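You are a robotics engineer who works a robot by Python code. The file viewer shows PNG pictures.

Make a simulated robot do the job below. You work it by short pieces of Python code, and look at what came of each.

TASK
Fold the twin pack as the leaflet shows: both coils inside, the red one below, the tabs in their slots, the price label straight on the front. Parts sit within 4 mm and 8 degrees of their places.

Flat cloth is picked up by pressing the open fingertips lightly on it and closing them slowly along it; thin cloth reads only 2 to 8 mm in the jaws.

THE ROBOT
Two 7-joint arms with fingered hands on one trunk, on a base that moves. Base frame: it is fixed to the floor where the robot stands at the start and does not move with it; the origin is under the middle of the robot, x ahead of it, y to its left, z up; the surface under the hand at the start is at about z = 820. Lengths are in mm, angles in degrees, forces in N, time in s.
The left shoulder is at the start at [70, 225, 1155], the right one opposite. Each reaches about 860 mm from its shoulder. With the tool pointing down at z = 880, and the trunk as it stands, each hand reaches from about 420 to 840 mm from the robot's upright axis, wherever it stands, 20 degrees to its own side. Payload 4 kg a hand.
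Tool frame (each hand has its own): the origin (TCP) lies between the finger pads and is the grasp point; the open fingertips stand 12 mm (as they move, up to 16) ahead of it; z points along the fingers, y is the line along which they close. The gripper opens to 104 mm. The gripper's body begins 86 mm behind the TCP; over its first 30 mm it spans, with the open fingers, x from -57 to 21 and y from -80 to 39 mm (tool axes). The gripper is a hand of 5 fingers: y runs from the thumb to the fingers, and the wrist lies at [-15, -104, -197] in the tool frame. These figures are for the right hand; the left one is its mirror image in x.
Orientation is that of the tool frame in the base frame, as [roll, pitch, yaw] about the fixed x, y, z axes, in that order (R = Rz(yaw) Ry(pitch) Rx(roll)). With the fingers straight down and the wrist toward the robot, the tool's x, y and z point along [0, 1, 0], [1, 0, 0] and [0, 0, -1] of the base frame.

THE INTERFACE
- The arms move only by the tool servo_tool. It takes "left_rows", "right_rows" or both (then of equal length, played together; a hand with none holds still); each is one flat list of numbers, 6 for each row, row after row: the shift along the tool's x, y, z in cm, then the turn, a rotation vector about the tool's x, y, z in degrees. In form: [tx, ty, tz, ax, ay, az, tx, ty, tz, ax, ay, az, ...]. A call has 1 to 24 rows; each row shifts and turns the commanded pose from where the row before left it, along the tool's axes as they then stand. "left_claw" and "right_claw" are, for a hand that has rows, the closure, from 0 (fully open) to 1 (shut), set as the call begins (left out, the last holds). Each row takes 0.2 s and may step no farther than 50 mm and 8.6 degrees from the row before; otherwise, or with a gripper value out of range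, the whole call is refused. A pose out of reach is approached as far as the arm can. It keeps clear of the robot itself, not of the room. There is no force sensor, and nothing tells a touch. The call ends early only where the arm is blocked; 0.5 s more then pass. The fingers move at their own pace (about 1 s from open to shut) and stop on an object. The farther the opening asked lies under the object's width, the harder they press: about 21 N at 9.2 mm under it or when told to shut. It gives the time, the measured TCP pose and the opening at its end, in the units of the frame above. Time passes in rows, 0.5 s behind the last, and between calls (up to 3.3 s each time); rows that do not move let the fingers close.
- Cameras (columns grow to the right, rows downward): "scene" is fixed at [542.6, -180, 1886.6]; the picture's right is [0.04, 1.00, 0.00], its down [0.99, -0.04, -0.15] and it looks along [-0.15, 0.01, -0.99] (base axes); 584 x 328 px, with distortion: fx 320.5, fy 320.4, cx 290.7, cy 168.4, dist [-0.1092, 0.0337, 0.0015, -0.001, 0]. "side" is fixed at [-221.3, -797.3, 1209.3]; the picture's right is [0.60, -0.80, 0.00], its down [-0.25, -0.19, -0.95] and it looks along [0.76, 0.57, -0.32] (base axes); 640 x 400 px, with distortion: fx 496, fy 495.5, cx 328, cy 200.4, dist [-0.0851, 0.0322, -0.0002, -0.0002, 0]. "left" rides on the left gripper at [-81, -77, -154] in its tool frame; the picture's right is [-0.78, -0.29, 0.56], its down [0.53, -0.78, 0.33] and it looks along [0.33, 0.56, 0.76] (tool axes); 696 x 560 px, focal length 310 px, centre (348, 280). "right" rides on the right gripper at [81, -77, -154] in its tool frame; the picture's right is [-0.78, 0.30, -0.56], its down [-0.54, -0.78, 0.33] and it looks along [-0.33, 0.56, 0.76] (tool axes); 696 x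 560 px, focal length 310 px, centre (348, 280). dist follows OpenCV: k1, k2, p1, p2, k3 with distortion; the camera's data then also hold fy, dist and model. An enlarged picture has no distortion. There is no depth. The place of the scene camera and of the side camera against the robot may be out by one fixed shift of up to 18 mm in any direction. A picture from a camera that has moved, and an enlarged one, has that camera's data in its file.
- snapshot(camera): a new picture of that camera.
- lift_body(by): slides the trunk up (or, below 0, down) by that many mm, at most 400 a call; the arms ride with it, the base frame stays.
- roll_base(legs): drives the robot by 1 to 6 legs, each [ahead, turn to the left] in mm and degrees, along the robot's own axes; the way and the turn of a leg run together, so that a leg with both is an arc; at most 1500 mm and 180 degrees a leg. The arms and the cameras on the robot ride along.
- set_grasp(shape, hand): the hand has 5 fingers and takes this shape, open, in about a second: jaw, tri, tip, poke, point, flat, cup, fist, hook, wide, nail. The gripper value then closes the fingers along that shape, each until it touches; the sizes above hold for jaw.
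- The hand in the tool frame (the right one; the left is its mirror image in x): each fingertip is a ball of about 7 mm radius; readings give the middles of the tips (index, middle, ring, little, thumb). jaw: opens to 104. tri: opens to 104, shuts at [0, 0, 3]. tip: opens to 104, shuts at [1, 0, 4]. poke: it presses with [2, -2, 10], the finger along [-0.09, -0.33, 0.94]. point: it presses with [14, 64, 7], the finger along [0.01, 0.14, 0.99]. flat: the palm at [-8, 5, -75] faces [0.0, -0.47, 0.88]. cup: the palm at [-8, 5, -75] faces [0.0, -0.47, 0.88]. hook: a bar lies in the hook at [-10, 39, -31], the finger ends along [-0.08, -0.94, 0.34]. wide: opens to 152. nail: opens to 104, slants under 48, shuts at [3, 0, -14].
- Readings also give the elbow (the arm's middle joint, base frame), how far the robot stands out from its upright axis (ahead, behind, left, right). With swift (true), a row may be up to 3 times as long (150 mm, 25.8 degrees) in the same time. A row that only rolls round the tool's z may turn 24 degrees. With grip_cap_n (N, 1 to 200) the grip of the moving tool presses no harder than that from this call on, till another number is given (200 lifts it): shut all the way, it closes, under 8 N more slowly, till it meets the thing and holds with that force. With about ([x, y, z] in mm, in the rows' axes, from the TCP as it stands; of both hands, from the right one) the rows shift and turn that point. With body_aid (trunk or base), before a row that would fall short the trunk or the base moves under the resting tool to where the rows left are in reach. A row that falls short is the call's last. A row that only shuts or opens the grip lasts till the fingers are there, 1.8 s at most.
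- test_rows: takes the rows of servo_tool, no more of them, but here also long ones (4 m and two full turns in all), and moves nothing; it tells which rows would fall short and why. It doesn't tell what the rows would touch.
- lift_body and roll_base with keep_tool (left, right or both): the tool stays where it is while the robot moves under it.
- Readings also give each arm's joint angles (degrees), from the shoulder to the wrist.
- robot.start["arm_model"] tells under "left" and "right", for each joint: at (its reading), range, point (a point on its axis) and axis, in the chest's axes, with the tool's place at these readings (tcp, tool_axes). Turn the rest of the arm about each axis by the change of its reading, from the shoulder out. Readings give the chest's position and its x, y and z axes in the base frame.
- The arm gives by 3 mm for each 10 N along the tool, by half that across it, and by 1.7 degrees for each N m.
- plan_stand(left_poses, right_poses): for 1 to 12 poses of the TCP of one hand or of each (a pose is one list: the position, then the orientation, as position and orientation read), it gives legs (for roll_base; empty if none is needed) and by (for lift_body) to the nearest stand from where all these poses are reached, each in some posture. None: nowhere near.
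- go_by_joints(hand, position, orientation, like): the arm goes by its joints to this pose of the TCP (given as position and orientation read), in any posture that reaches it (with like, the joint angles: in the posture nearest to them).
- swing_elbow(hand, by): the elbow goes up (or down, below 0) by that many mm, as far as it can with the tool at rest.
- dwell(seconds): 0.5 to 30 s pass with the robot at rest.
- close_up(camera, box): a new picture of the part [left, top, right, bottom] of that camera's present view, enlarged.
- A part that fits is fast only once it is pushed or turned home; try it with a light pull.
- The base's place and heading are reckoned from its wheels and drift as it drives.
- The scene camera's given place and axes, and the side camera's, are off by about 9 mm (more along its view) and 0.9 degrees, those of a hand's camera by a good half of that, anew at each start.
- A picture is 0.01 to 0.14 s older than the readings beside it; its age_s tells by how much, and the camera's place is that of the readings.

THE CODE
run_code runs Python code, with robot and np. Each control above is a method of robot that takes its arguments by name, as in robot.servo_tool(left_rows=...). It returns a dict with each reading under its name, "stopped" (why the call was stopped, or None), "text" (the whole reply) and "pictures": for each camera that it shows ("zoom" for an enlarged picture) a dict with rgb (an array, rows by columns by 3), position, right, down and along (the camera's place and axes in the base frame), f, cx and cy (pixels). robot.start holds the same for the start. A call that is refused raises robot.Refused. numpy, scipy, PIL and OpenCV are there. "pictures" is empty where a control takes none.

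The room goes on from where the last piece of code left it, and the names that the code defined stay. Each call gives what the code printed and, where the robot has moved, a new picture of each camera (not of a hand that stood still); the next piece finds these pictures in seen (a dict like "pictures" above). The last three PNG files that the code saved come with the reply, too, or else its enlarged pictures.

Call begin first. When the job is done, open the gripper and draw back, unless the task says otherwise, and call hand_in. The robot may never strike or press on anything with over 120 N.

Request:
begin()

```text
The code runs in /workdir/runs/start0.
t: 0.0
left_position: [596.9, 71.4, 1040.7]
left_orientation: [-179.9, 0.0, 90.0]
left_gripper_width: 103.7
left_shape: jaw
left_fingertips: [[-6.4, 57.5, 3.2], [11.9, 59.6, 4.4], [28.1, 59.7, 0.4], [43.8, 57.8, -19.0], [0.9, -58.6, 2.0]]
left_joint angles: [61.7, 8.0, -33.8, 97.2, 21.5, -112.9, 37.8]
left_elbow: [366.3, 257.1, 1013.2]
right_position: [481.4, -376.1, 1139.4]
right_orientation: [-179.9, 0.0, 90.1]
right_gripper_width: 103.5
right_shape: jaw
right_fingertips: [[5.4, 58.4, 2.4], [-10.8, 58.4, 3.5], [-27.7, 58.6, -0.6], [-43.1, 57.0, -19.6], [0.2, -58.8, 1.9]]
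right_joint angles: [-1.6, 116.7, 17.5, 111.7, 102.2, -60.8, 31.4]
right_elbow: [93.5, -518.0, 1309.0]
trunk travel left (down, up): [-650.0, 290.0]
robot x, y, heading: [-0.8, 1.1, 0.2]
stands out: [674.0, 270.0, 327.0, 596.0]
chest position: [0.2, -1.6, 1154.5]
chest axes: [[1.0, 0.0, -0.0002], [0.0, 1.0, 0.0001], [0.0002, -0.0001, 1.0]]
at 0 s; pictures: scene, right, left, side
```

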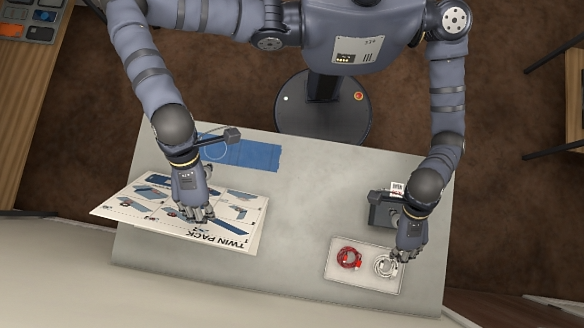

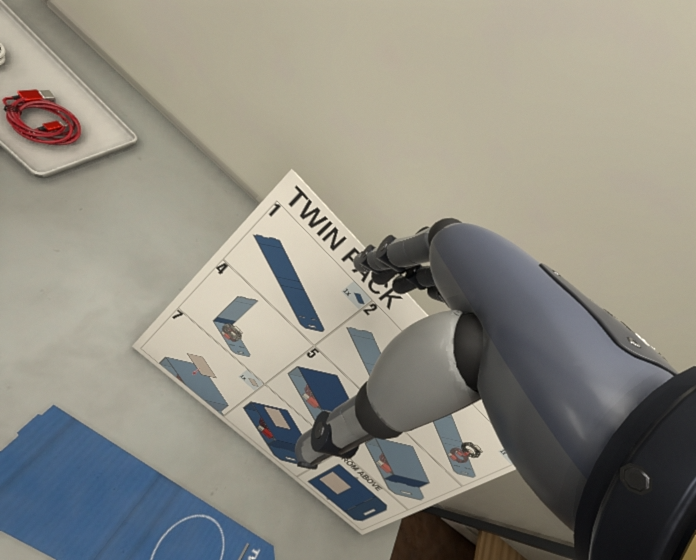

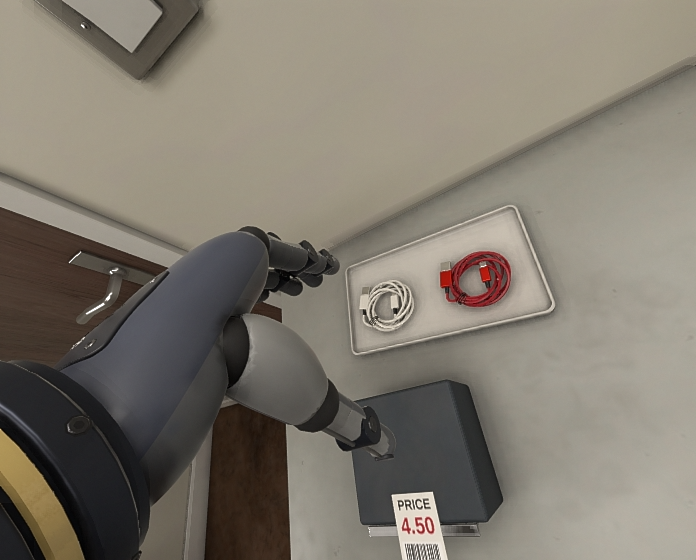

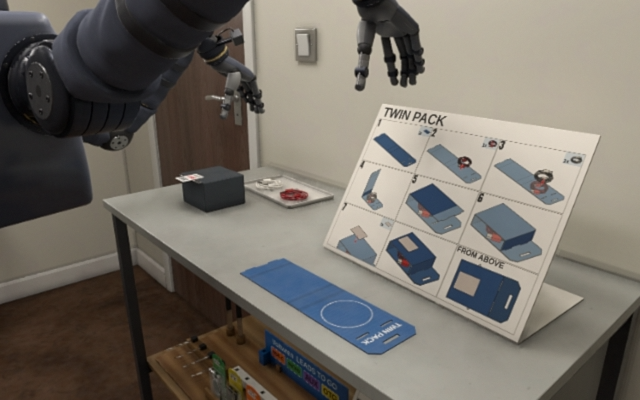

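```python
from PIL import Image
import json
def save(p,name):
    Image.fromarray(np.asarray(p['rgb']).astype(np.uint8)).save(name)
print(robot.start.keys())
print(json.dumps(robot.start['arm_model']))
for k,v in robot.start['pictures'].items():
    print(k,{a:b for a,b in v.items() if a!='rgb'})
r=robot.close_up(camera='side',box=[320,95,610,345]); save(r['pictures']['zoom'],'a.png')
print(r['pictures']['zoom']['rgb'].shape)
r=robot.close_up(camera='side',box=[230,245,430,365]); save(r['pictures']['zoom'],'b.png')
r=robot.close_up(camera='side',box=[160,150,350,230]); save(r['pictures']['zoom'],'c.png')
```

```text
dict_keys(['stopped', 'text', 't', 'left_position', 'left_orientation', 'left_gripper_width', 'left_shape', 'left_fingertips', 'left_joint angles', 'left_elbow', 'right_position', 'right_orientation', 'right_gripper_width', 'right_shape', 'right_fingertips', 'right_joint angles', 'right_elbow', 'trunk travel left (down, up)', 'robot x, y, heading', 'stands out', 'chest position', 'chest axes', 'pictures', 'arm_model'])
{"left": {"at": [61.72, 7.95, -33.82, 97.21, 21.46, -112.9, 37.79], "range": [[-66.0, 170.0], [-23.0, 147.0], [-147.0, 147.0], [2.0, 144.0], [-164.0, 164.0], [-115.0, 115.0], [-172.0, 172.0]], "point": [[69.8, 155.2, 0.1], [69.8, 225.2, 0.0], [156.2, 238.9, -46.4], [366.9, 259.8, -140.8], [419.9, 205.2, -74.1], [493.3, 86.3, 83.7], [526.3, 86.3, 39.8]], "axis": [[0.0, -1.0, 0.0001], [0.4736, 0.0001, 0.8807], [-0.8723, -0.1383, 0.4691], [-0.1624, -0.8229, -0.5445], [-0.3481, 0.5641, -0.7487], [-0.4889, -0.7907, -0.3684], [-0.6014, -0.0004, 0.799]], "slides": [false, false, false, false, false, false, false], "tcp": [597.6, 71.3, -113.6], "tool_axes": [[-0.0008, 1.0, -0.0001], [1.0, 0.0008, -0.0005], [-0.0005, -0.0001, -1.0]]}, "right": {"at": [-1.63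, 116.75, 17.5, 111.67, 102.23, -60.77, 31.43], "range": [[-66.0, 170.0], [-23.0, 147.0], [-147.0, 147.0], [2.0, 144.0], [-164.0, 164.0], [-115.0, 115.0], [-172.0, 172.0]], "point": [[69.8, -154.8, 0.1], [69.8, -224.8, 0.1], [71.1, -313.2, 44.7], [93.2, -516.8, 153.4], [188.7, -487.2, 169.4], [375.9, -391.2, 181.6], [409.0, -391.1, 137.7]], "axis": [[0.0, -1.0, 0.0001], [-0.9996, 0.0, 0.0282], [0.0127, -0.8929, 0.45], [-0.2766, 0.4293, 0.8598], [0.8883, 0.4556, 0.0583], [0.4169, -0.8531, 0.3137], [0.6019, 0.0005, -0.7986]], "slides": [false, false, false, false, false, false, false], "tcp": [480.4, -376.1, -15.6], "tool_axes": [[-0.0006, 1.0, 0.0002], [1.0, 0.0006, 0.0001], [0.0001, 0.0002, -1.0]]}}
scene {'position': array([ 542.6, -180. , 1886.6]), 'right': array([0.0384, 0.9993, 0.    ]), 'down': array([ 0.9883, -0.038 , -0.1478]), 'along': array([-0.1476,  0.0057, -0.989 ]), 'f': 320.5, 'cx': 290.7, 'cy': 168.4, 'fy': 320.4, 'dist': array([-0.1092,  0.0337,  0.0015, -0.001 ,  0.    ]), 'model': 'radial', 'age_s': 0.068}
right {'position': array([ 404.1, -295.6, 1293.8]), 'right': array([ 0.295 , -0.776 ,  0.5576]), 'down': array([-0.7773, -0.5343, -0.3322]), 'along': array([ 0.5556, -0.3354, -0.7608]), 'f': 310.3, 'cx': 348.0, 'cy': 280.0, 'age_s': 0.032}
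left {'position': array([ 521.3,  -11. , 1194.9]), 'right': array([-0.2967, -0.7756, -0.5573]), 'down': array([-0.7773,  0.5351, -0.3308]), 'along': array([ 0.5547,  0.335 , -0.7616]), 'f': 310.3, 'cx': 348.0, 'cy': 280.0, 'age_s': 0.039}
side {'position': array([-221.3, -797.3, 1209.3]), 'right': array([ 0.596 , -0.8029,  0.    ]), 'down': array([-0.2531, -0.1879, -0.949 ]), 'along': array([ 0.762 ,  0.5657, -0.3152]), 'f': 496.0, 'cx': 328.0, 'cy': 200.4, 'fy': 495.5, 'dist': array([-0.0851,  0.0322, -0.0002, -0.0002,  0.    ]), 'model': 'radial', 'age_s': 0.091}
(397, 640, 3)
at 0 s; pictures: a.png, b.png, c.png
```

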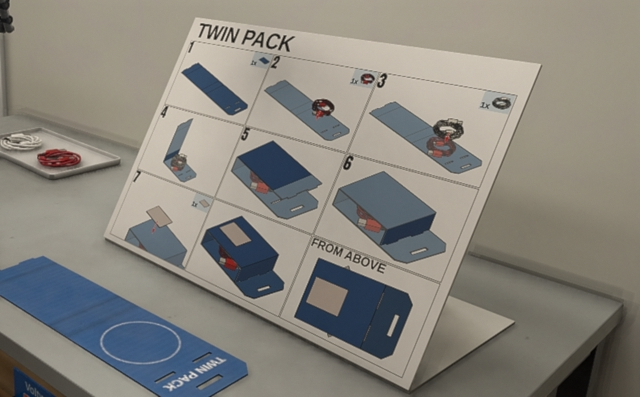

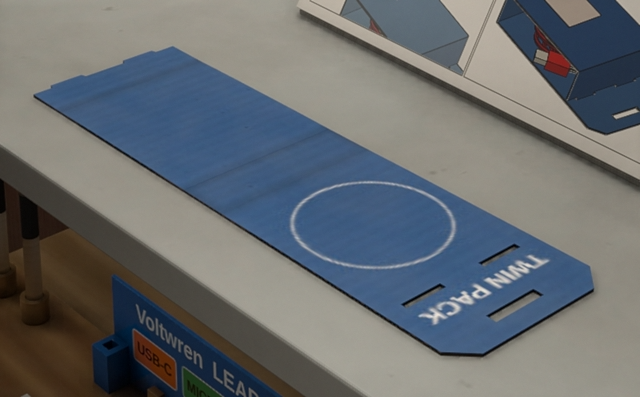

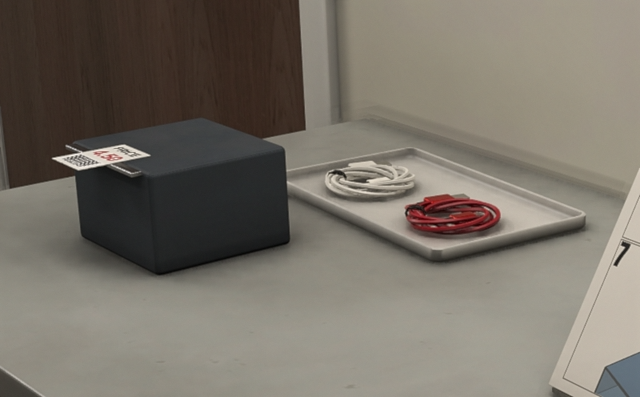

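```python
r=robot.close_up(camera='side',box=[350,110,480,200]); save(r['pictures']['zoom'],'a.png')
r=robot.close_up(camera='side',box=[460,125,590,215]); save(r['pictures']['zoom'],'b.png')
r=robot.close_up(camera='side',box=[400,170,560,270]); save(r['pictures']['zoom'],'c.png')
```

```text
at 0 s; pictures: a.png, b.png, c.png
```

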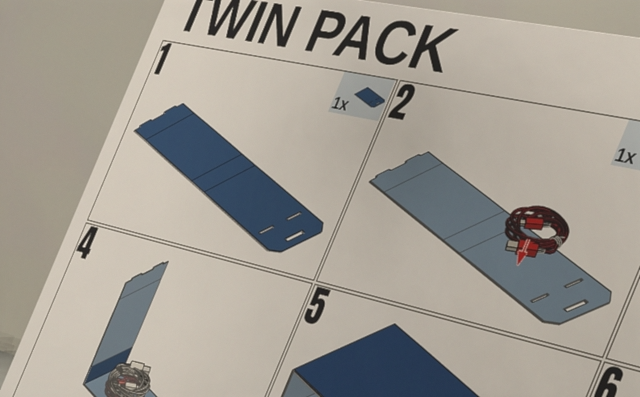

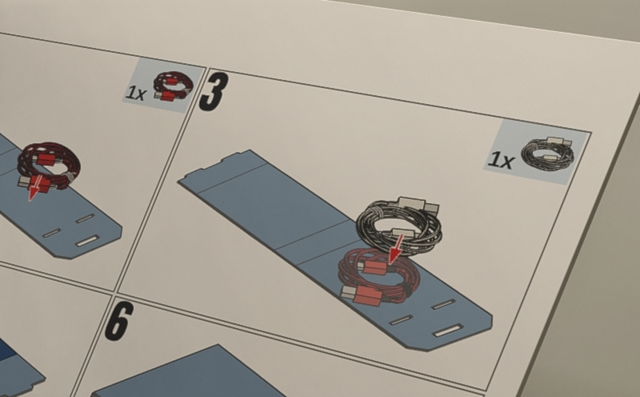

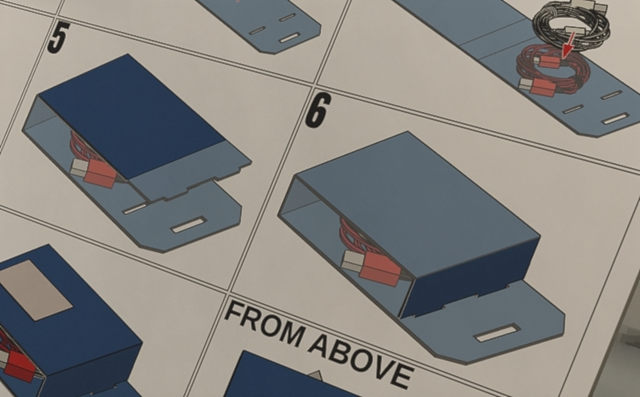

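```python
r=robot.close_up(camera='side',box=[320,195,450,290]); save(r['pictures']['zoom'],'a.png')
r=robot.close_up(camera='side',box=[425,240,555,340]); save(r['pictures']['zoom'],'b.png')
r=robot.close_up(camera='right',box=[130,300,450,550]); save(r['pictures']['zoom'],'c.png')
```

```text
at 0 s; pictures: a.png, b.png, c.png
```

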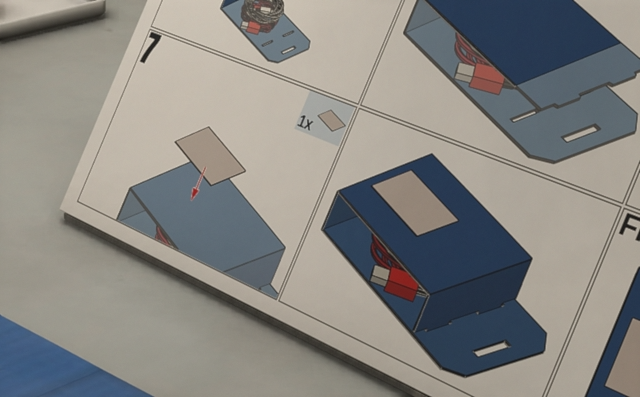

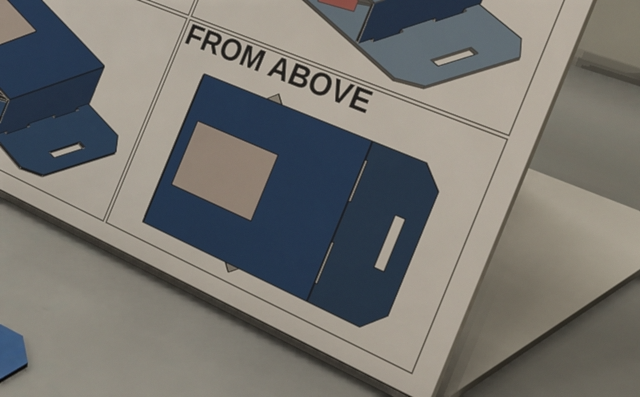

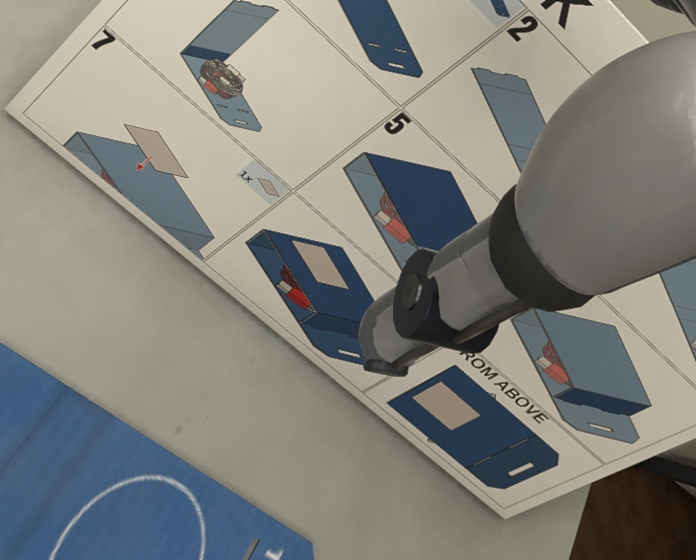

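```python
import cv2
from scipy.spatial.transform import Rotation as Rot
np.set_printoptions(precision=2,suppress=True,linewidth=160)
def ray(p,uv):
    u,v=uv
    f=p['f'];fy=p.get('fy',f)
    if p.get('dist') is not None and np.any(p['dist']):
        K=np.array([[f,0,p['cx']],[0,fy,p['cy']],[0,0,1.]])
        xy=cv2.undistortPoints(np.array([[[u,v]]],float),K,np.array(p['dist'],float))[0,0]
    else: xy=np.array([(u-p['cx'])/f,(v-p['cy'])/fy])
    d=xy[0]*np.array(p['right'])+xy[1]*np.array(p['down'])+np.array(p['along'])
    return np.array(p['position'],float),d/np.linalg.norm(d)
def onz(p,uv,z):
    o,d=ray(p,uv); return o+d*(z-o[2])/d[2]
def proj(p,X):
    X=np.atleast_2d(np.array(X,float))-np.array(p['position'])
    c=np.stack([X@np.array(p['right']),X@np.array(p['down']),X@np.array(p['along'])],1)
    f=p['f'];fy=p.get('fy',f)
    K=np.array([[f,0,p['cx']],[0,fy,p['cy']],[0,0,1.]])
    dist=np.array(p['dist'],float) if p.get('dist') is not None else np.zeros(5)
    x=c[:,0]/c[:,2];y=c[:,1]/c[:,2];r2=x*x+y*y
    k=1+dist[0]*r2+dist[1]*r2*r2+dist[4]*r2**3
    xd=x*k+2*dist[2]*x*y+dist[3]*(r2+2*x*x); yd=y*k+dist[2]*(r2+2*y*y)+2*dist[3]*x*y
    return np.stack([f*xd+p['cx'],fy*yd+p['cy']],1)
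def tri(obs):
    A=np.zeros((3,3));b=np.zeros(3)
    rs=[ray(p,uv) for p,uv in obs]
    for o,d in rs:
        M=np.eye(3)-np.outer(d,d);A+=M;b+=M@o
    X=np.linalg.solve(A,b)
    return X,[float(np.round(np.linalg.norm(np.cross(X-o,d)),2)) for o,d in rs]
P0=robot.start['pictures']
sc=P0['scene'];sd=P0['side']
for n,uv in dict(tabl_nl=(195,120),tab_fl=(110,265),tab_fr=(443,320),tab_nr=(430,157),card1=(281,146),card2=(277,172),red=(349,258),white=(386,267),tray1=(332,237),tray2=(324,279),tray3=(399,295)).items():
    print(n,onz(sc,uv,820))
z=robot.close_up(camera='side',box=[230,245,430,365])['pictures']['zoom']
print({a:b for a,b in z.items() if a!='rgb'})
for n,uv in dict(a=(34,96),b=(173,47),c=(442,355),d=(484,355),e=(594,289),f=(590,266),ring=(373,225)).items():
    print(n,onz(z,uv,821))
r=robot.close_up(camera='scene',box=[150,100,310,190]); save(r['pictures']['zoom'],'a.png')
r=robot.close_up(camera='scene',box=[300,170,480,310]); save(r['pictures']['zoom'],'b.png')
r=robot.close_up(camera='left',box=[330,190,570,370]); save(r['pictures']['zoom'],'c.png')
```

```text
tabl_nl [ 199.93 -500.47  820.  ]
tab_fl [ 686.26 -790.29  820.  ]
tab_fr [904.62 306.78 820.  ]
tab_nr [361.75 309.19 820.  ]
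card1 [ 305.1  -203.87  820.  ]
card2 [ 393.87 -220.32  820.  ]
red [686.32   5.18 820.  ]
white [721.71 125.91 820.  ]
tray1 [616.   -47.12 820.  ]
tray2 [749.57 -79.81 820.  ]
tray3 [814.14 163.61 820.  ]
{'position': array([-221.3, -797.3, 1209.3]), 'right': array([ 0.6, -0.8,  0. ]), 'down': array([-0.25, -0.19, -0.95]), 'along': array([ 0.76,  0.57, -0.32]), 'f': 1567.3, 'cx': 313.4, 'cy': -135.9, 'age_s': 0.091}
a [ 305.65 -216.89  821.  ]
b [ 397.76 -236.02  821.  ]
c [ 242.57 -517.72  821.  ]
d [ 252.69 -531.36  821.  ]
e [ 321.38 -545.65  821.  ]
f [ 336.44 -536.03  821.  ]
ring [ 307.16 -439.43  821.  ]
at 0 s; pictures: a.png, b.png, c.png
```

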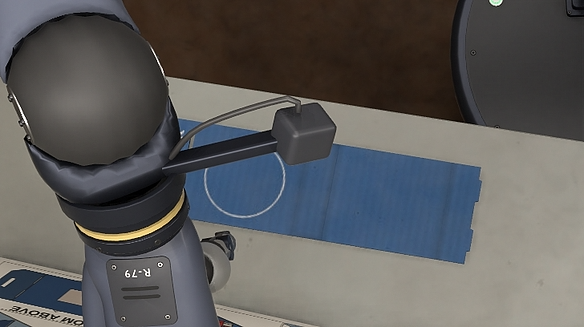

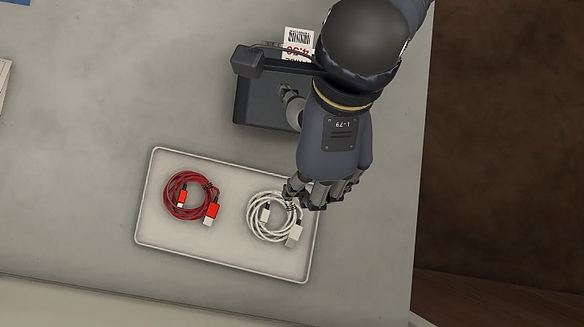

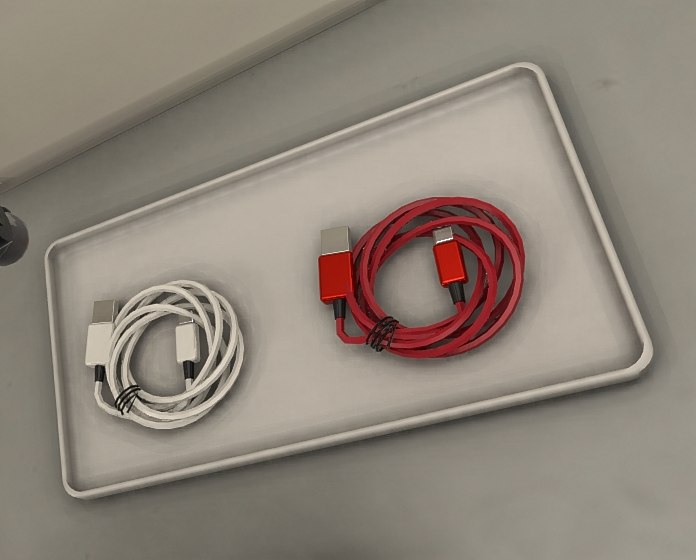

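```python
zl=robot.close_up(camera='side',box=[320,95,610,345])['pictures']['zoom']
cs=[(194,17),(541,64),(411,391),(103,238)] # TL TR BR BL
BL=onz(zl,cs[3],822);BR=onz(zl,cs[2],822)
print(BL,BR,np.linalg.norm(BR-BL))
ex=(BR-BL)/np.linalg.norm(BR-BL)
def onplane(p,uv,P,n):
    o,d=ray(p,uv);return o+d*((P-o)@n)/(d@n)
TL=onplane(zl,cs[0],BL,ex);TR=onplane(zl,cs[1],BR,ex)
print(TL,TR,np.linalg.norm(TL-BL),np.linalg.norm(TR-BR))
ey=(TL-BL+TR-BR);ey/=np.linalg.norm(ey)
def rectify(p,O,ex,ey,xr,yr,s):
    xs=np.arange(xr[0],xr[1],1/s);ys=np.arange(yr[1],yr[0],-1/s)
    X,Y=np.meshgrid(xs,ys)
    W=O+X[...,None]*ex+Y[...,None]*ey
    uv=proj(p,W.reshape(-1,3)).reshape(X.shape+(2,)).astype(np.float32)
    return cv2.remap(np.asarray(p['rgb']),uv[...,0],uv[...,1],cv2.INTER_CUBIC)
def zoom_on(cam,p,pts,m=3):
    uv=proj(p,pts)
    H,W=p['rgb'].shape[:2]
    b=[max(0,uv[:,0].min()-m),max(0,uv[:,1].min()-m),min(W,uv[:,0].max()+m),min(H,uv[:,1].max()+m)]
    return robot.close_up(camera=cam,box=[int(round(x)) for x in b])['pictures']['zoom']
LW=np.linalg.norm(BR-BL);LH=(np.linalg.norm(TL-BL)+np.linalg.norm(TR-BR))/2
def leaf(xr,yr,s):
    pts=[BL+x*ex+y*ey for x in xr for y in yr]
    z=zoom_on('side',sd,pts)
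    return rectify(z,BL,ex,ey,xr,yr,s)
Image.fromarray(leaf((LW*2/3-10,LW),(0,LH*0.34),7)).save('a.png')
Image.fromarray(leaf((LW*2/3-10,LW),(LH*0.57,LH*0.92),7)).save('b.png')
Image.fromarray(leaf((LW*1/3-5,LW*2/3+5),(0,LH*0.34),7)).save('c.png')
```

```text
[ 480.79 -262.76  822.  ] [ 379.61 -670.03  822.  ] 419.654386866912
[ 625.65 -298.75 1084.91] [ 523.78 -705.85 1086.08] 302.3261150195849 302.9990181905972
at 0 s; pictures: a.png, b.png, c.png
```

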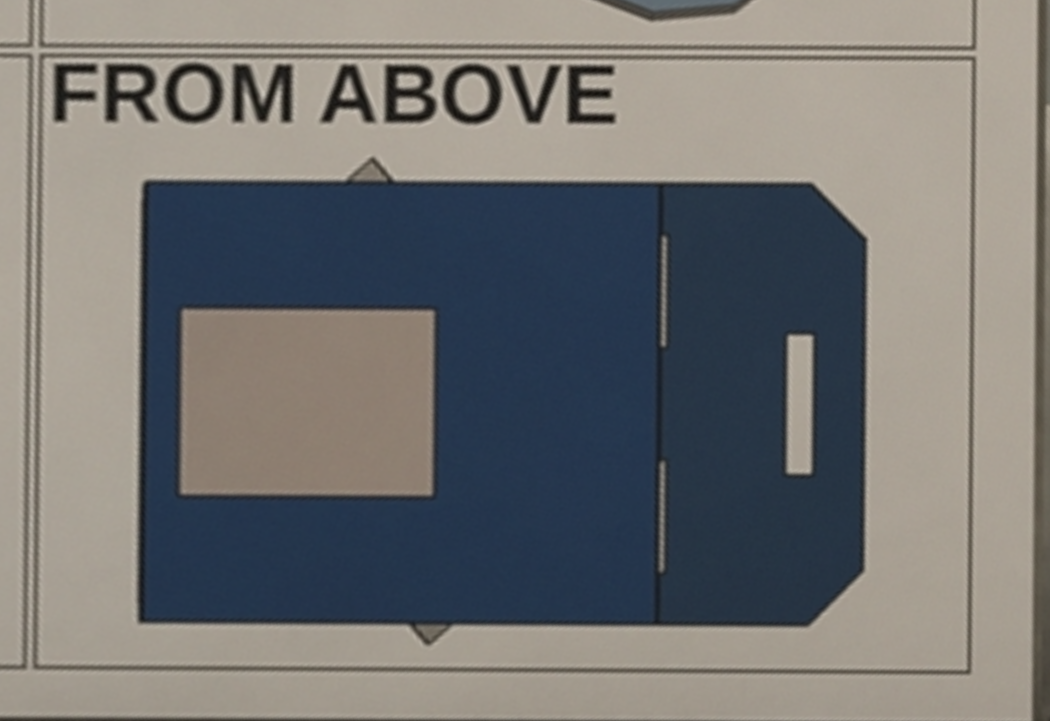

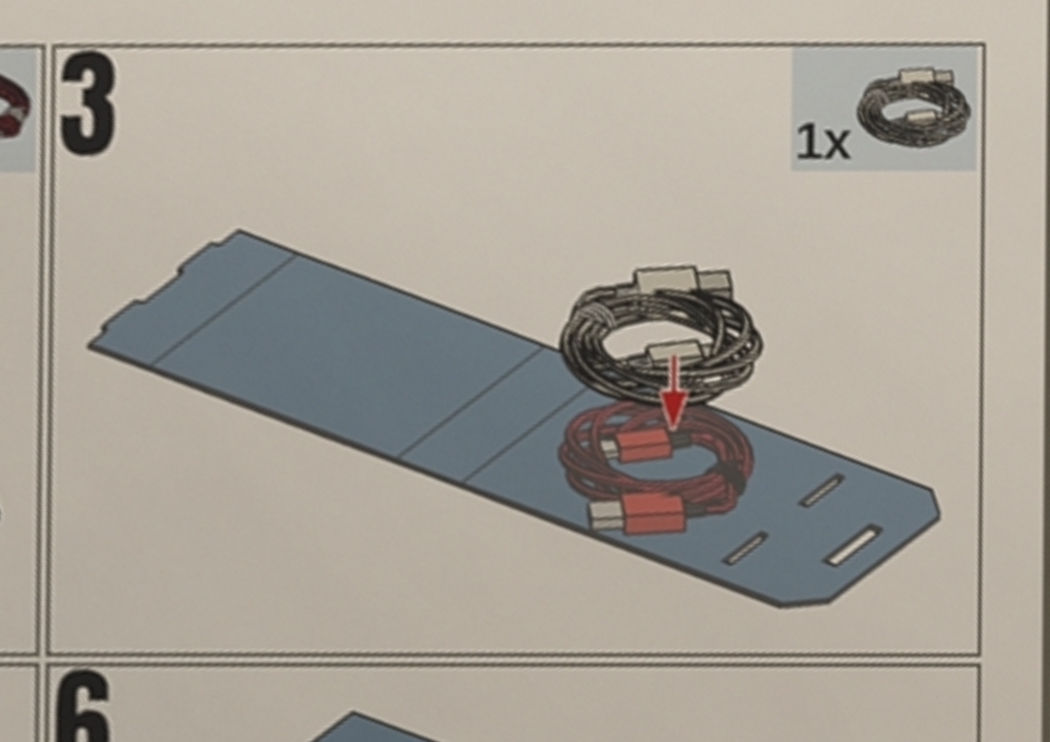

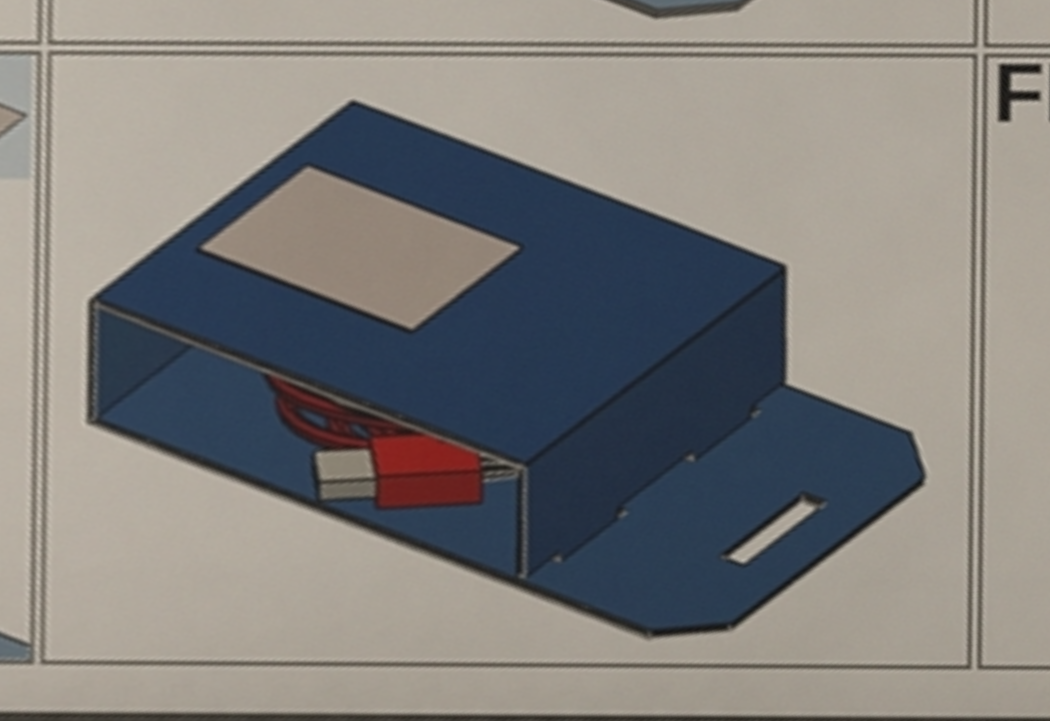

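```python
S=dict(robot.start)
def upd(r):
    for k,v in r.items():
        if k not in('pictures',): S[k]=v
    if r.get('stopped'): print('STOPPED:',r['stopped'])
    return r
def Rof(o): return Rot.from_euler('xyz',o,degrees=True).as_matrix()
def eul(R): return Rot.from_matrix(R).as_euler('xyz',degrees=True)
def pose(h): return np.array(S[h+'_position'],float),Rof(S[h+'_orientation'])
def Rz(a): return Rot.from_euler('z',a,degrees=True).as_matrix()
def Rax(ax,a): ax=np.array(ax,float); return Rot.from_rotvec(ax/np.linalg.norm(ax)*np.radians(a)).as_matrix()
def down(yaw): return Rz(yaw)@Rof([180,0,90])   # tool y heading = yaw
CMD={h:pose(h) for h in('left','right')}
def interp(a,b,mm=40,deg=8,n=None):
    (p0,R0),(p1,R1)=a,b
    w=Rot.from_matrix(R0.T@R1).as_rotvec()
    if n is None: n=max(1,int(np.ceil(max(np.linalg.norm(p1-p0)/mm,np.degrees(np.linalg.norm(w))/deg)-1e-9)))
    return [(p0+(p1-p0)*i/n,R0@Rot.from_rotvec(w*i/n).as_matrix()) for i in range(1,n+1)]
def rows_of(a,path):
    out=[];p,R=a
    for q,Q in path:
        out+=list(R.T@(q-p)/10)+list(np.degrees(Rot.from_matrix(R.T@Q).as_rotvec()));p,R=q,Q
    return [float(x) for x in out]
def perr(h,t):
    p,R=pose(h);return t[0]-p,np.degrees(Rot.from_matrix(t[1]@R.T).as_rotvec())
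def play(h,path,claw=None,v=True,**kw):
    for i in range(0,len(path),24):
        seg=path[i:i+24]
        a={h+'_rows':rows_of(CMD[h],seg)}
        if claw is not None:a[h+'_claw']=float(claw)
        r=upd(robot.servo_tool(**a,**kw))
        CMD[h]=seg[-1]
        e=perr(h,CMD[h])
        if r.get('stopped'):
            print(r['text']);CMD[h]=pose(h);raise RuntimeError('stopped')
    if v: print(h,'at',pose(h)[0],'err',e[0],e[1],'w',S[h+'_gripper_width'],'q',np.round(S[h+'_joint angles']))
    return r
def move(h,p=None,R=None,claw=None,mm=40,deg=8,v=True,**kw):
    p=CMD[h][0] if p is None else np.array(p,float);R=CMD[h][1] if R is None else R
    return play(h,interp(CMD[h],(p,R),mm,deg),claw,v,**kw)
def test(h,path,start=None):
    r=robot.test_rows(**{h+'_rows':rows_of(start or CMD[h],path)});return r['text']
def snap(c): return robot.snapshot(camera=c)['pictures'][c]
AM=robot.start['arm_model']
def fk_chest(h,q):
    m=AM[h];R=np.eye(3);t=np.zeros(3);pts=[];axs=[]
    for i in range(7):
        P=R@np.array(m['point'][i])+t;a=R@np.array(m['axis'][i]);a/=np.linalg.norm(a)
        pts.append(P);axs.append(a)
        Q=Rot.from_rotvec(a*np.radians(q[i]-m['at'][i])).as_matrix()
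        R=Q@R;t=Q@(t-P)+P
    return R@np.array(m['tcp'])+t,R@np.array(m['tool_axes']).T,np.array(pts),np.array(axs)
for h in('left','right'):
    p,R,pts,axs=fk_chest(h,AM[h]['at']);print(p,R,np.linalg.norm(pts[3]-pts[1]),np.linalg.norm(pts[5]-pts[3]),R.T@(pts[5]-p),R.T@axs[6])
print(test('right',[(np.array([300,-400,1139.]),down(0)),(np.array([300,-400,960.]),down(0))]))
print(test('right',[(np.array([300,-400,1139.]),down(0)),(np.array([307,-439,840.]),down(0)),(np.array([307,-439,840.]),down(60)),(np.array([307,-439,840.]),down(100)),(np.array([307,-439,840.]),down(130))]))
```

```text
[ 597.6   71.3 -113.6] [[-0.  1. -0.]
 [ 1.  0. -0.]
 [-0. -0. -1.]] 330.5906985987355 310.6114292810231 [  15.06 -104.39 -197.25] [ 0.  -0.6 -0.8]
[ 480.4 -376.1  -15.6] [[-0.  1.  0.]
 [ 1.  0.  0.]
 [ 0.  0. -1.]] 330.62433364772164 310.6282182931872 [ -15.   -104.49 -197.21] [-0.   0.6  0.8]
right hand would fall short: row 2 (row 2: joint 4 at its end (1 is at the shoulder); short by 56.0 mm and 0.0 degrees; the last pose is in reach with the trunk moved by -100.0 mm; with body_aid the robot looks for a place from which the rows are in reach)
right fingertips at the last pose, as now bent (base frame): [[357.0, -394.0, 957.0], [358.0, -411.0, 956.0], [358.0, -428.0, 960.0], [356.0, -443.0, 979.0], [240.0, -400.0, 957.0]]
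every row is in reach
right fingertips at the last pose, as now bent (base frame): [[265.0, -398.0, 836.0], [277.0, -387.0, 835.0], [290.0, -376.0, 840.0], [303.0, -368.0, 859.0], [345.0, -484.0, 838.0]]
at 0 s; pictures: scene, side
```

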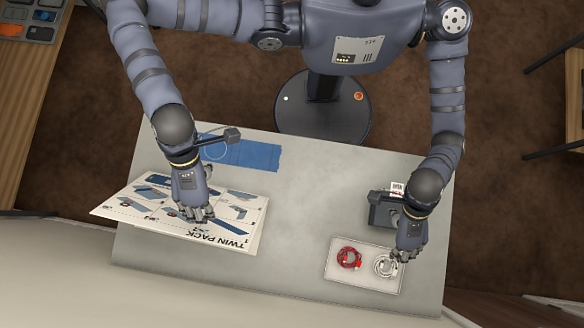

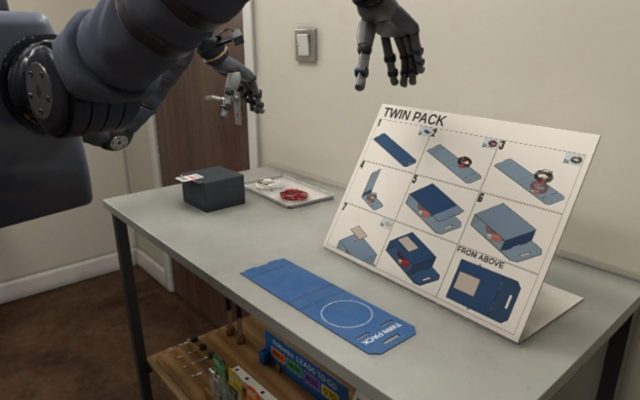

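```python
def sync():
    for h in('left','right'):CMD[h]=pose(h)
def go(h,p=None,R=None,claw=None,mm=40,deg=8,v=True,**kw):
    p=CMD[h][0] if p is None else np.array(p,float);R=CMD[h][1] if R is None else R
    t=test(h,[(p,R)])
    if not t.startswith('every row'):
        print(t);raise RuntimeError('unreachable')
    return move(h,p,R,claw,mm,deg,v,**kw)
r=upd(robot.lift_body(by=80));sync();print(r['text'])
go('right',[360,-470,1150],down(0))
go('right',[330,-470,980],down(0))
VR=[]
def rec(h,store):
    p=snap(h);p['tool']=pose(h);store.append(p);return p
p=rec('right',VR)
```

```text
t: 1.5
left_position: [598.4, 71.0, 1120.6]
left_orientation: [-179.9, 0.0, 90.1]
left_gripper_width: 103.7
left_shape: jaw
left_fingertips: [[-6.4, 57.5, 3.2], [11.9, 59.6, 4.4], [28.1, 59.7, 0.4], [43.8, 57.8, -19.0], [0.9, -58.6, 2.0]]
left_joint angles: [61.8, 7.9, -33.8, 97.1, 21.4, -112.9, 37.7]
left_elbow: [366.8, 257.7, 1093.5]
right_position: [482.0, -377.1, 1218.4]
right_orientation: [-179.9, -0.1, 90.1]
right_gripper_width: 103.5
right_shape: jaw
right_fingertips: [[5.4, 58.4, 2.4], [-10.8, 58.4, 3.5], [-27.7, 58.6, -0.6], [-43.1, 57.0, -19.6], [0.2, -58.8, 1.9]]
right_joint angles: [-1.6, 116.9, 17.4, 111.6, 102.4, -60.6, 31.4]
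right_elbow: [92.7, -517.3, 1386.5]
trunk travel left (down, up): [-730.0, 210.0]
robot x, y, heading: [-0.8, 1.1, 0.2]
stands out: [675.0, 270.0, 326.0, 596.0]
chest position: [0.3, 0.0, 1234.7]
chest axes: [[1.0, 0.0, -0.0005], [0.0, 1.0, 0.0003], [0.0005, -0.0003, 1.0]]
right at [ 359.9 -471.4 1149.7] err [0.1 1.4 0.3] [-0.1 -0.1 -0.2] w 103.8 q [ 56. 122. -47. 123. 105. -55.  11.]
right at [ 326.8 -468.8  980.1] err [ 3.2 -1.2 -0.1] [ 0.  -0.1 -0.1] w 103.8 q [ 52. 121. -79. 130.  74. -25.  24.]
at 5 s; pictures: scene, right, left, side
```

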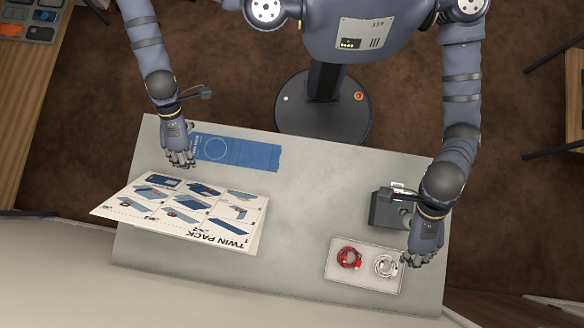

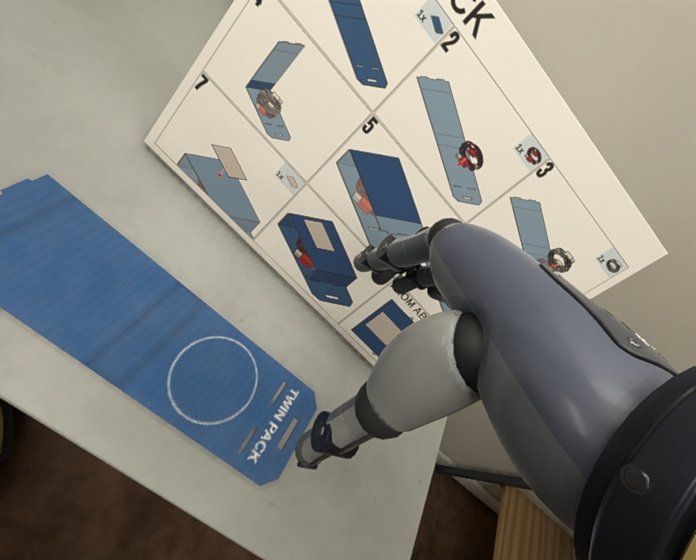

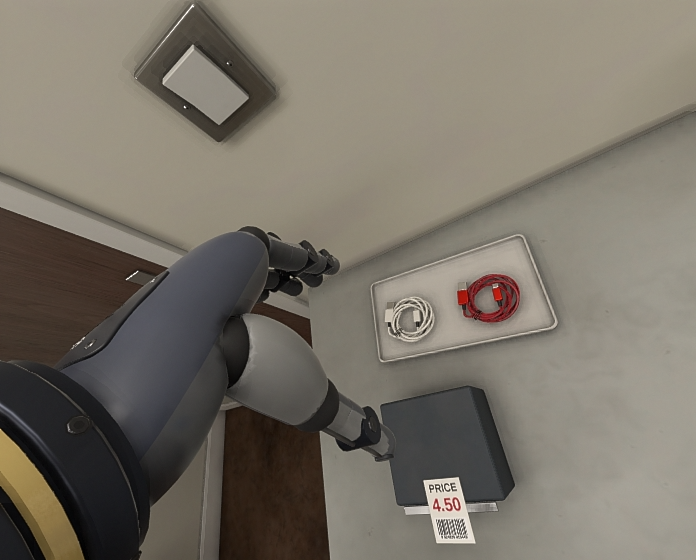

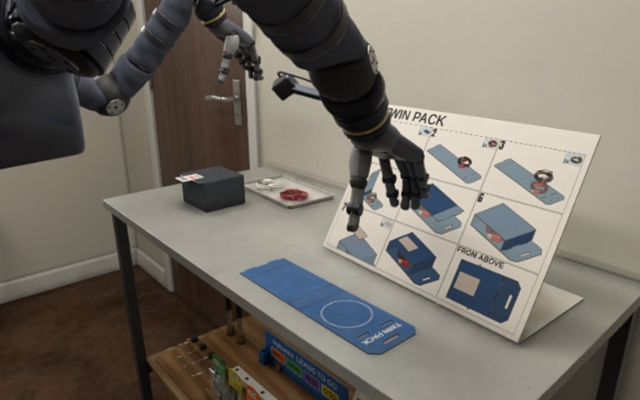

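```python
z=robot.close_up(camera='right',box=[220,25,340,150])['pictures']['zoom'];save(z,'a.png')
for P,yaw in [([310,-460,900],0),([320,-460,900],45),([310,-450,900],90),([310,-450,900],125)]:
    go('right',P,down(yaw),deg=7)
    p=rec('right',VR);print(p['position'],p['age_s'])
ims=[np.asarray(v['rgb']) for v in VR[1:]]
Image.fromarray(np.vstack([np.hstack(ims[:2]),np.hstack(ims[2:4])])).save('b.png')
```

```text
right at [ 308.9 -460.1  899.4] err [1.1 0.1 0.6] [ 0.  -0.1 -0.2] w 103.8 q [  61.  114. -101.  129.   43.  -21.   44.]
[ 233.1 -379.2 1054.8] 0.048
right at [ 318.7 -459.8  900.3] err [ 1.3 -0.2 -0.3] [-0.07 -0.21 -0.  ] w 103.8 q [-25. 125. -44. 111.  44.  31.  30.]
[ 206.6 -456.2 1055.3] 0.049
right at [ 308.4 -448.8  899.6] err [ 1.6 -1.2  0.4] [ 0.   0.  -0.3] w 103.8 q [-42. 132. -31. 101.  19.  51.  21.]
[ 227.2 -526.6 1053.5] 0.029
right at [ 309.4 -450.2  899.6] err [0.6 0.2 0.4] [ 0.17 -0.25 -0.1 ] w 103.8 q [-47. 133. -19.  97.  -8.  59.  18.]
[ 287.6 -559.5 1052.9] 0.034
at 11 s; pictures: scene, right, side, a.png, b.png
```

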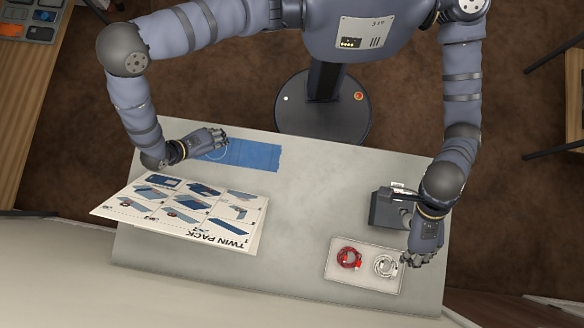

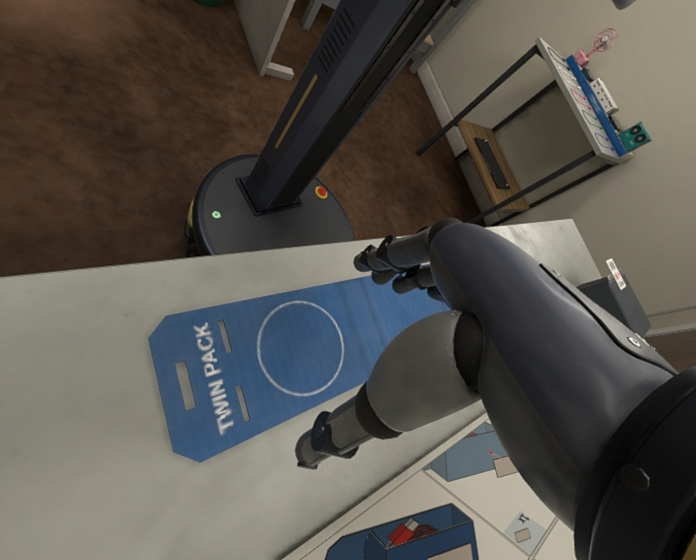

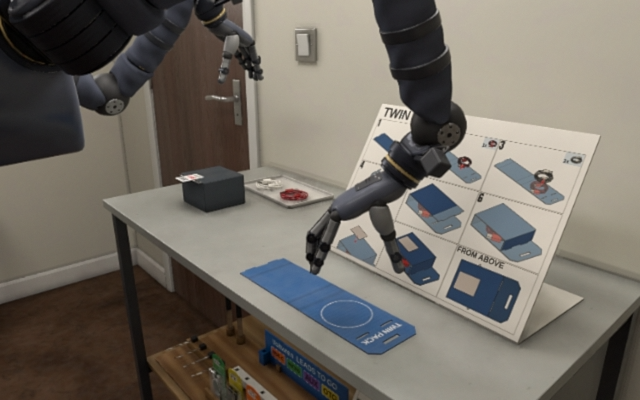

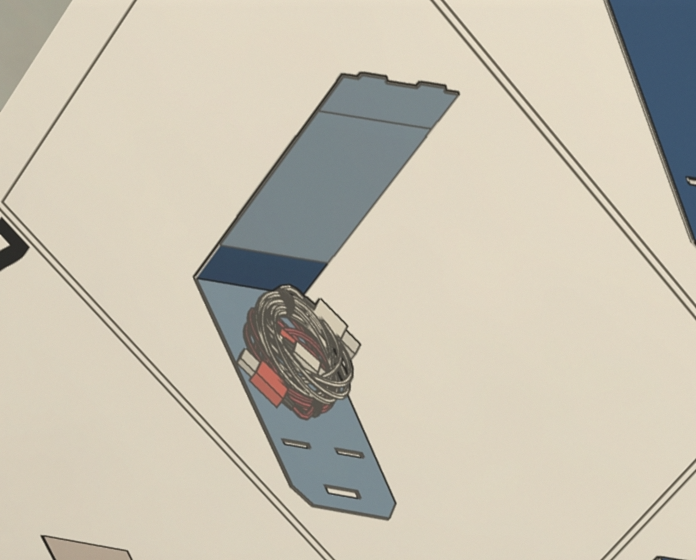

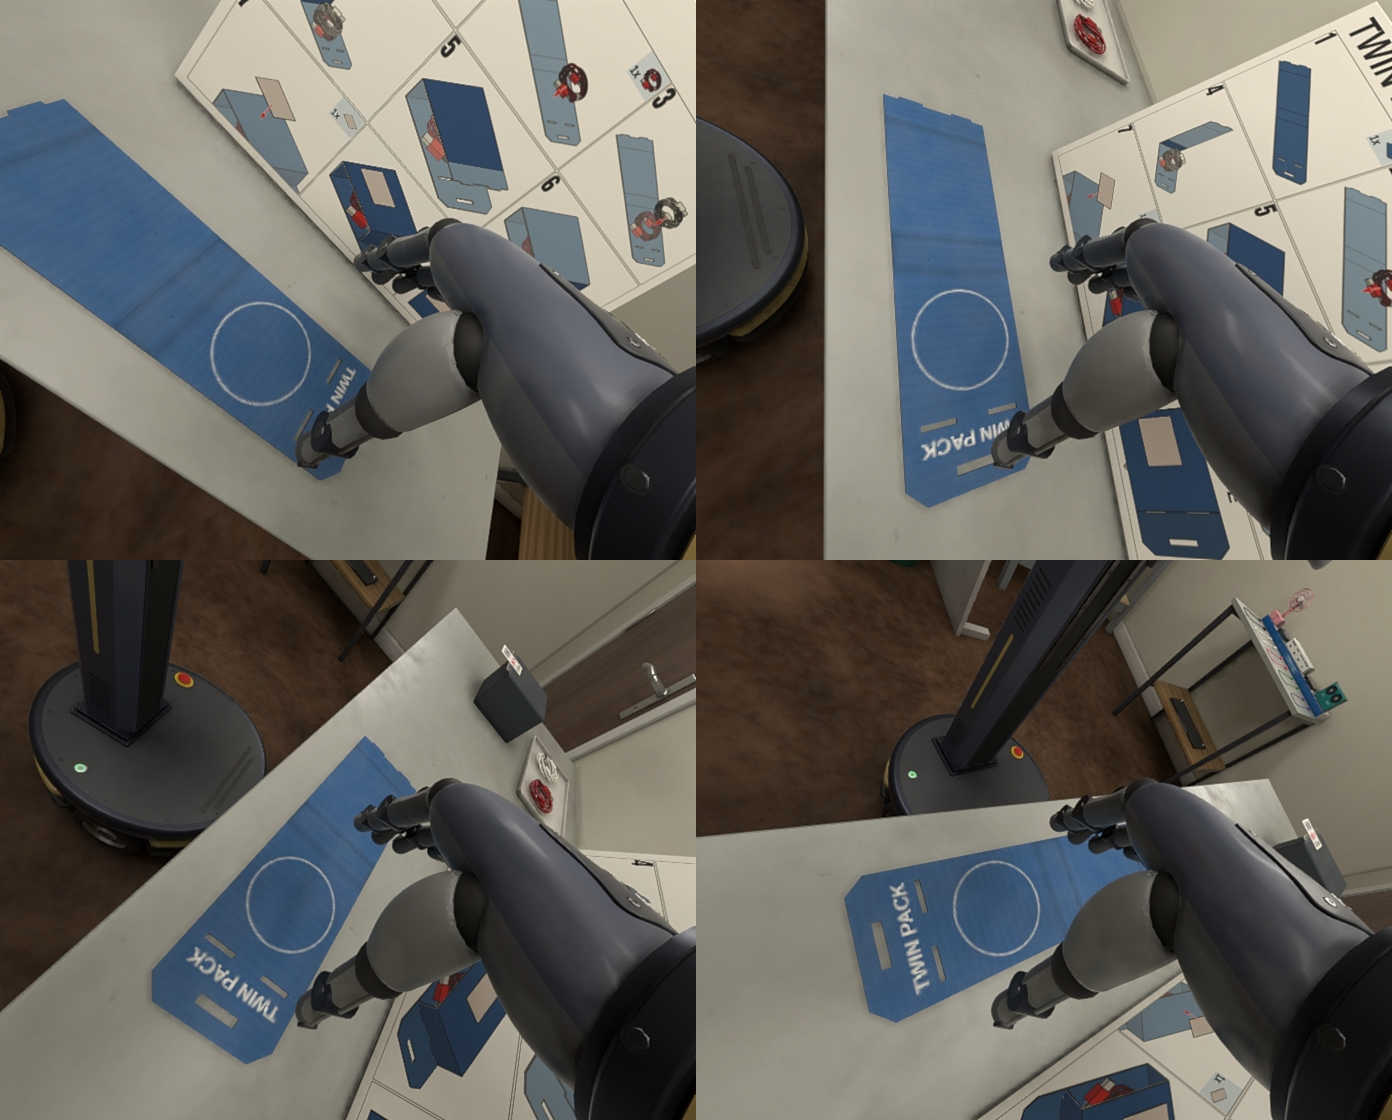

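```python
def top(p,c,z,half=(70,190),s=4,yaw=0):
    # picture: up = +x', left = +y'
    ex_=Rz(yaw)@np.array([0,-1.,0]);ey_=Rz(yaw)@np.array([1.,0,0])
    return rectify(p,np.array([c[0],c[1],z]),ex_,ey_,(-half[1],half[1]),(-half[0],half[0]),s)
ims=[top(v,(320,-380),821.5,(60,180),3.5,-11.5) for v in (VR[0],VR[2],VR[3],VR[4])]
Image.fromarray(np.vstack(ims)).save('a.png')
```

```text
at 11 s; pictures: a.png
```

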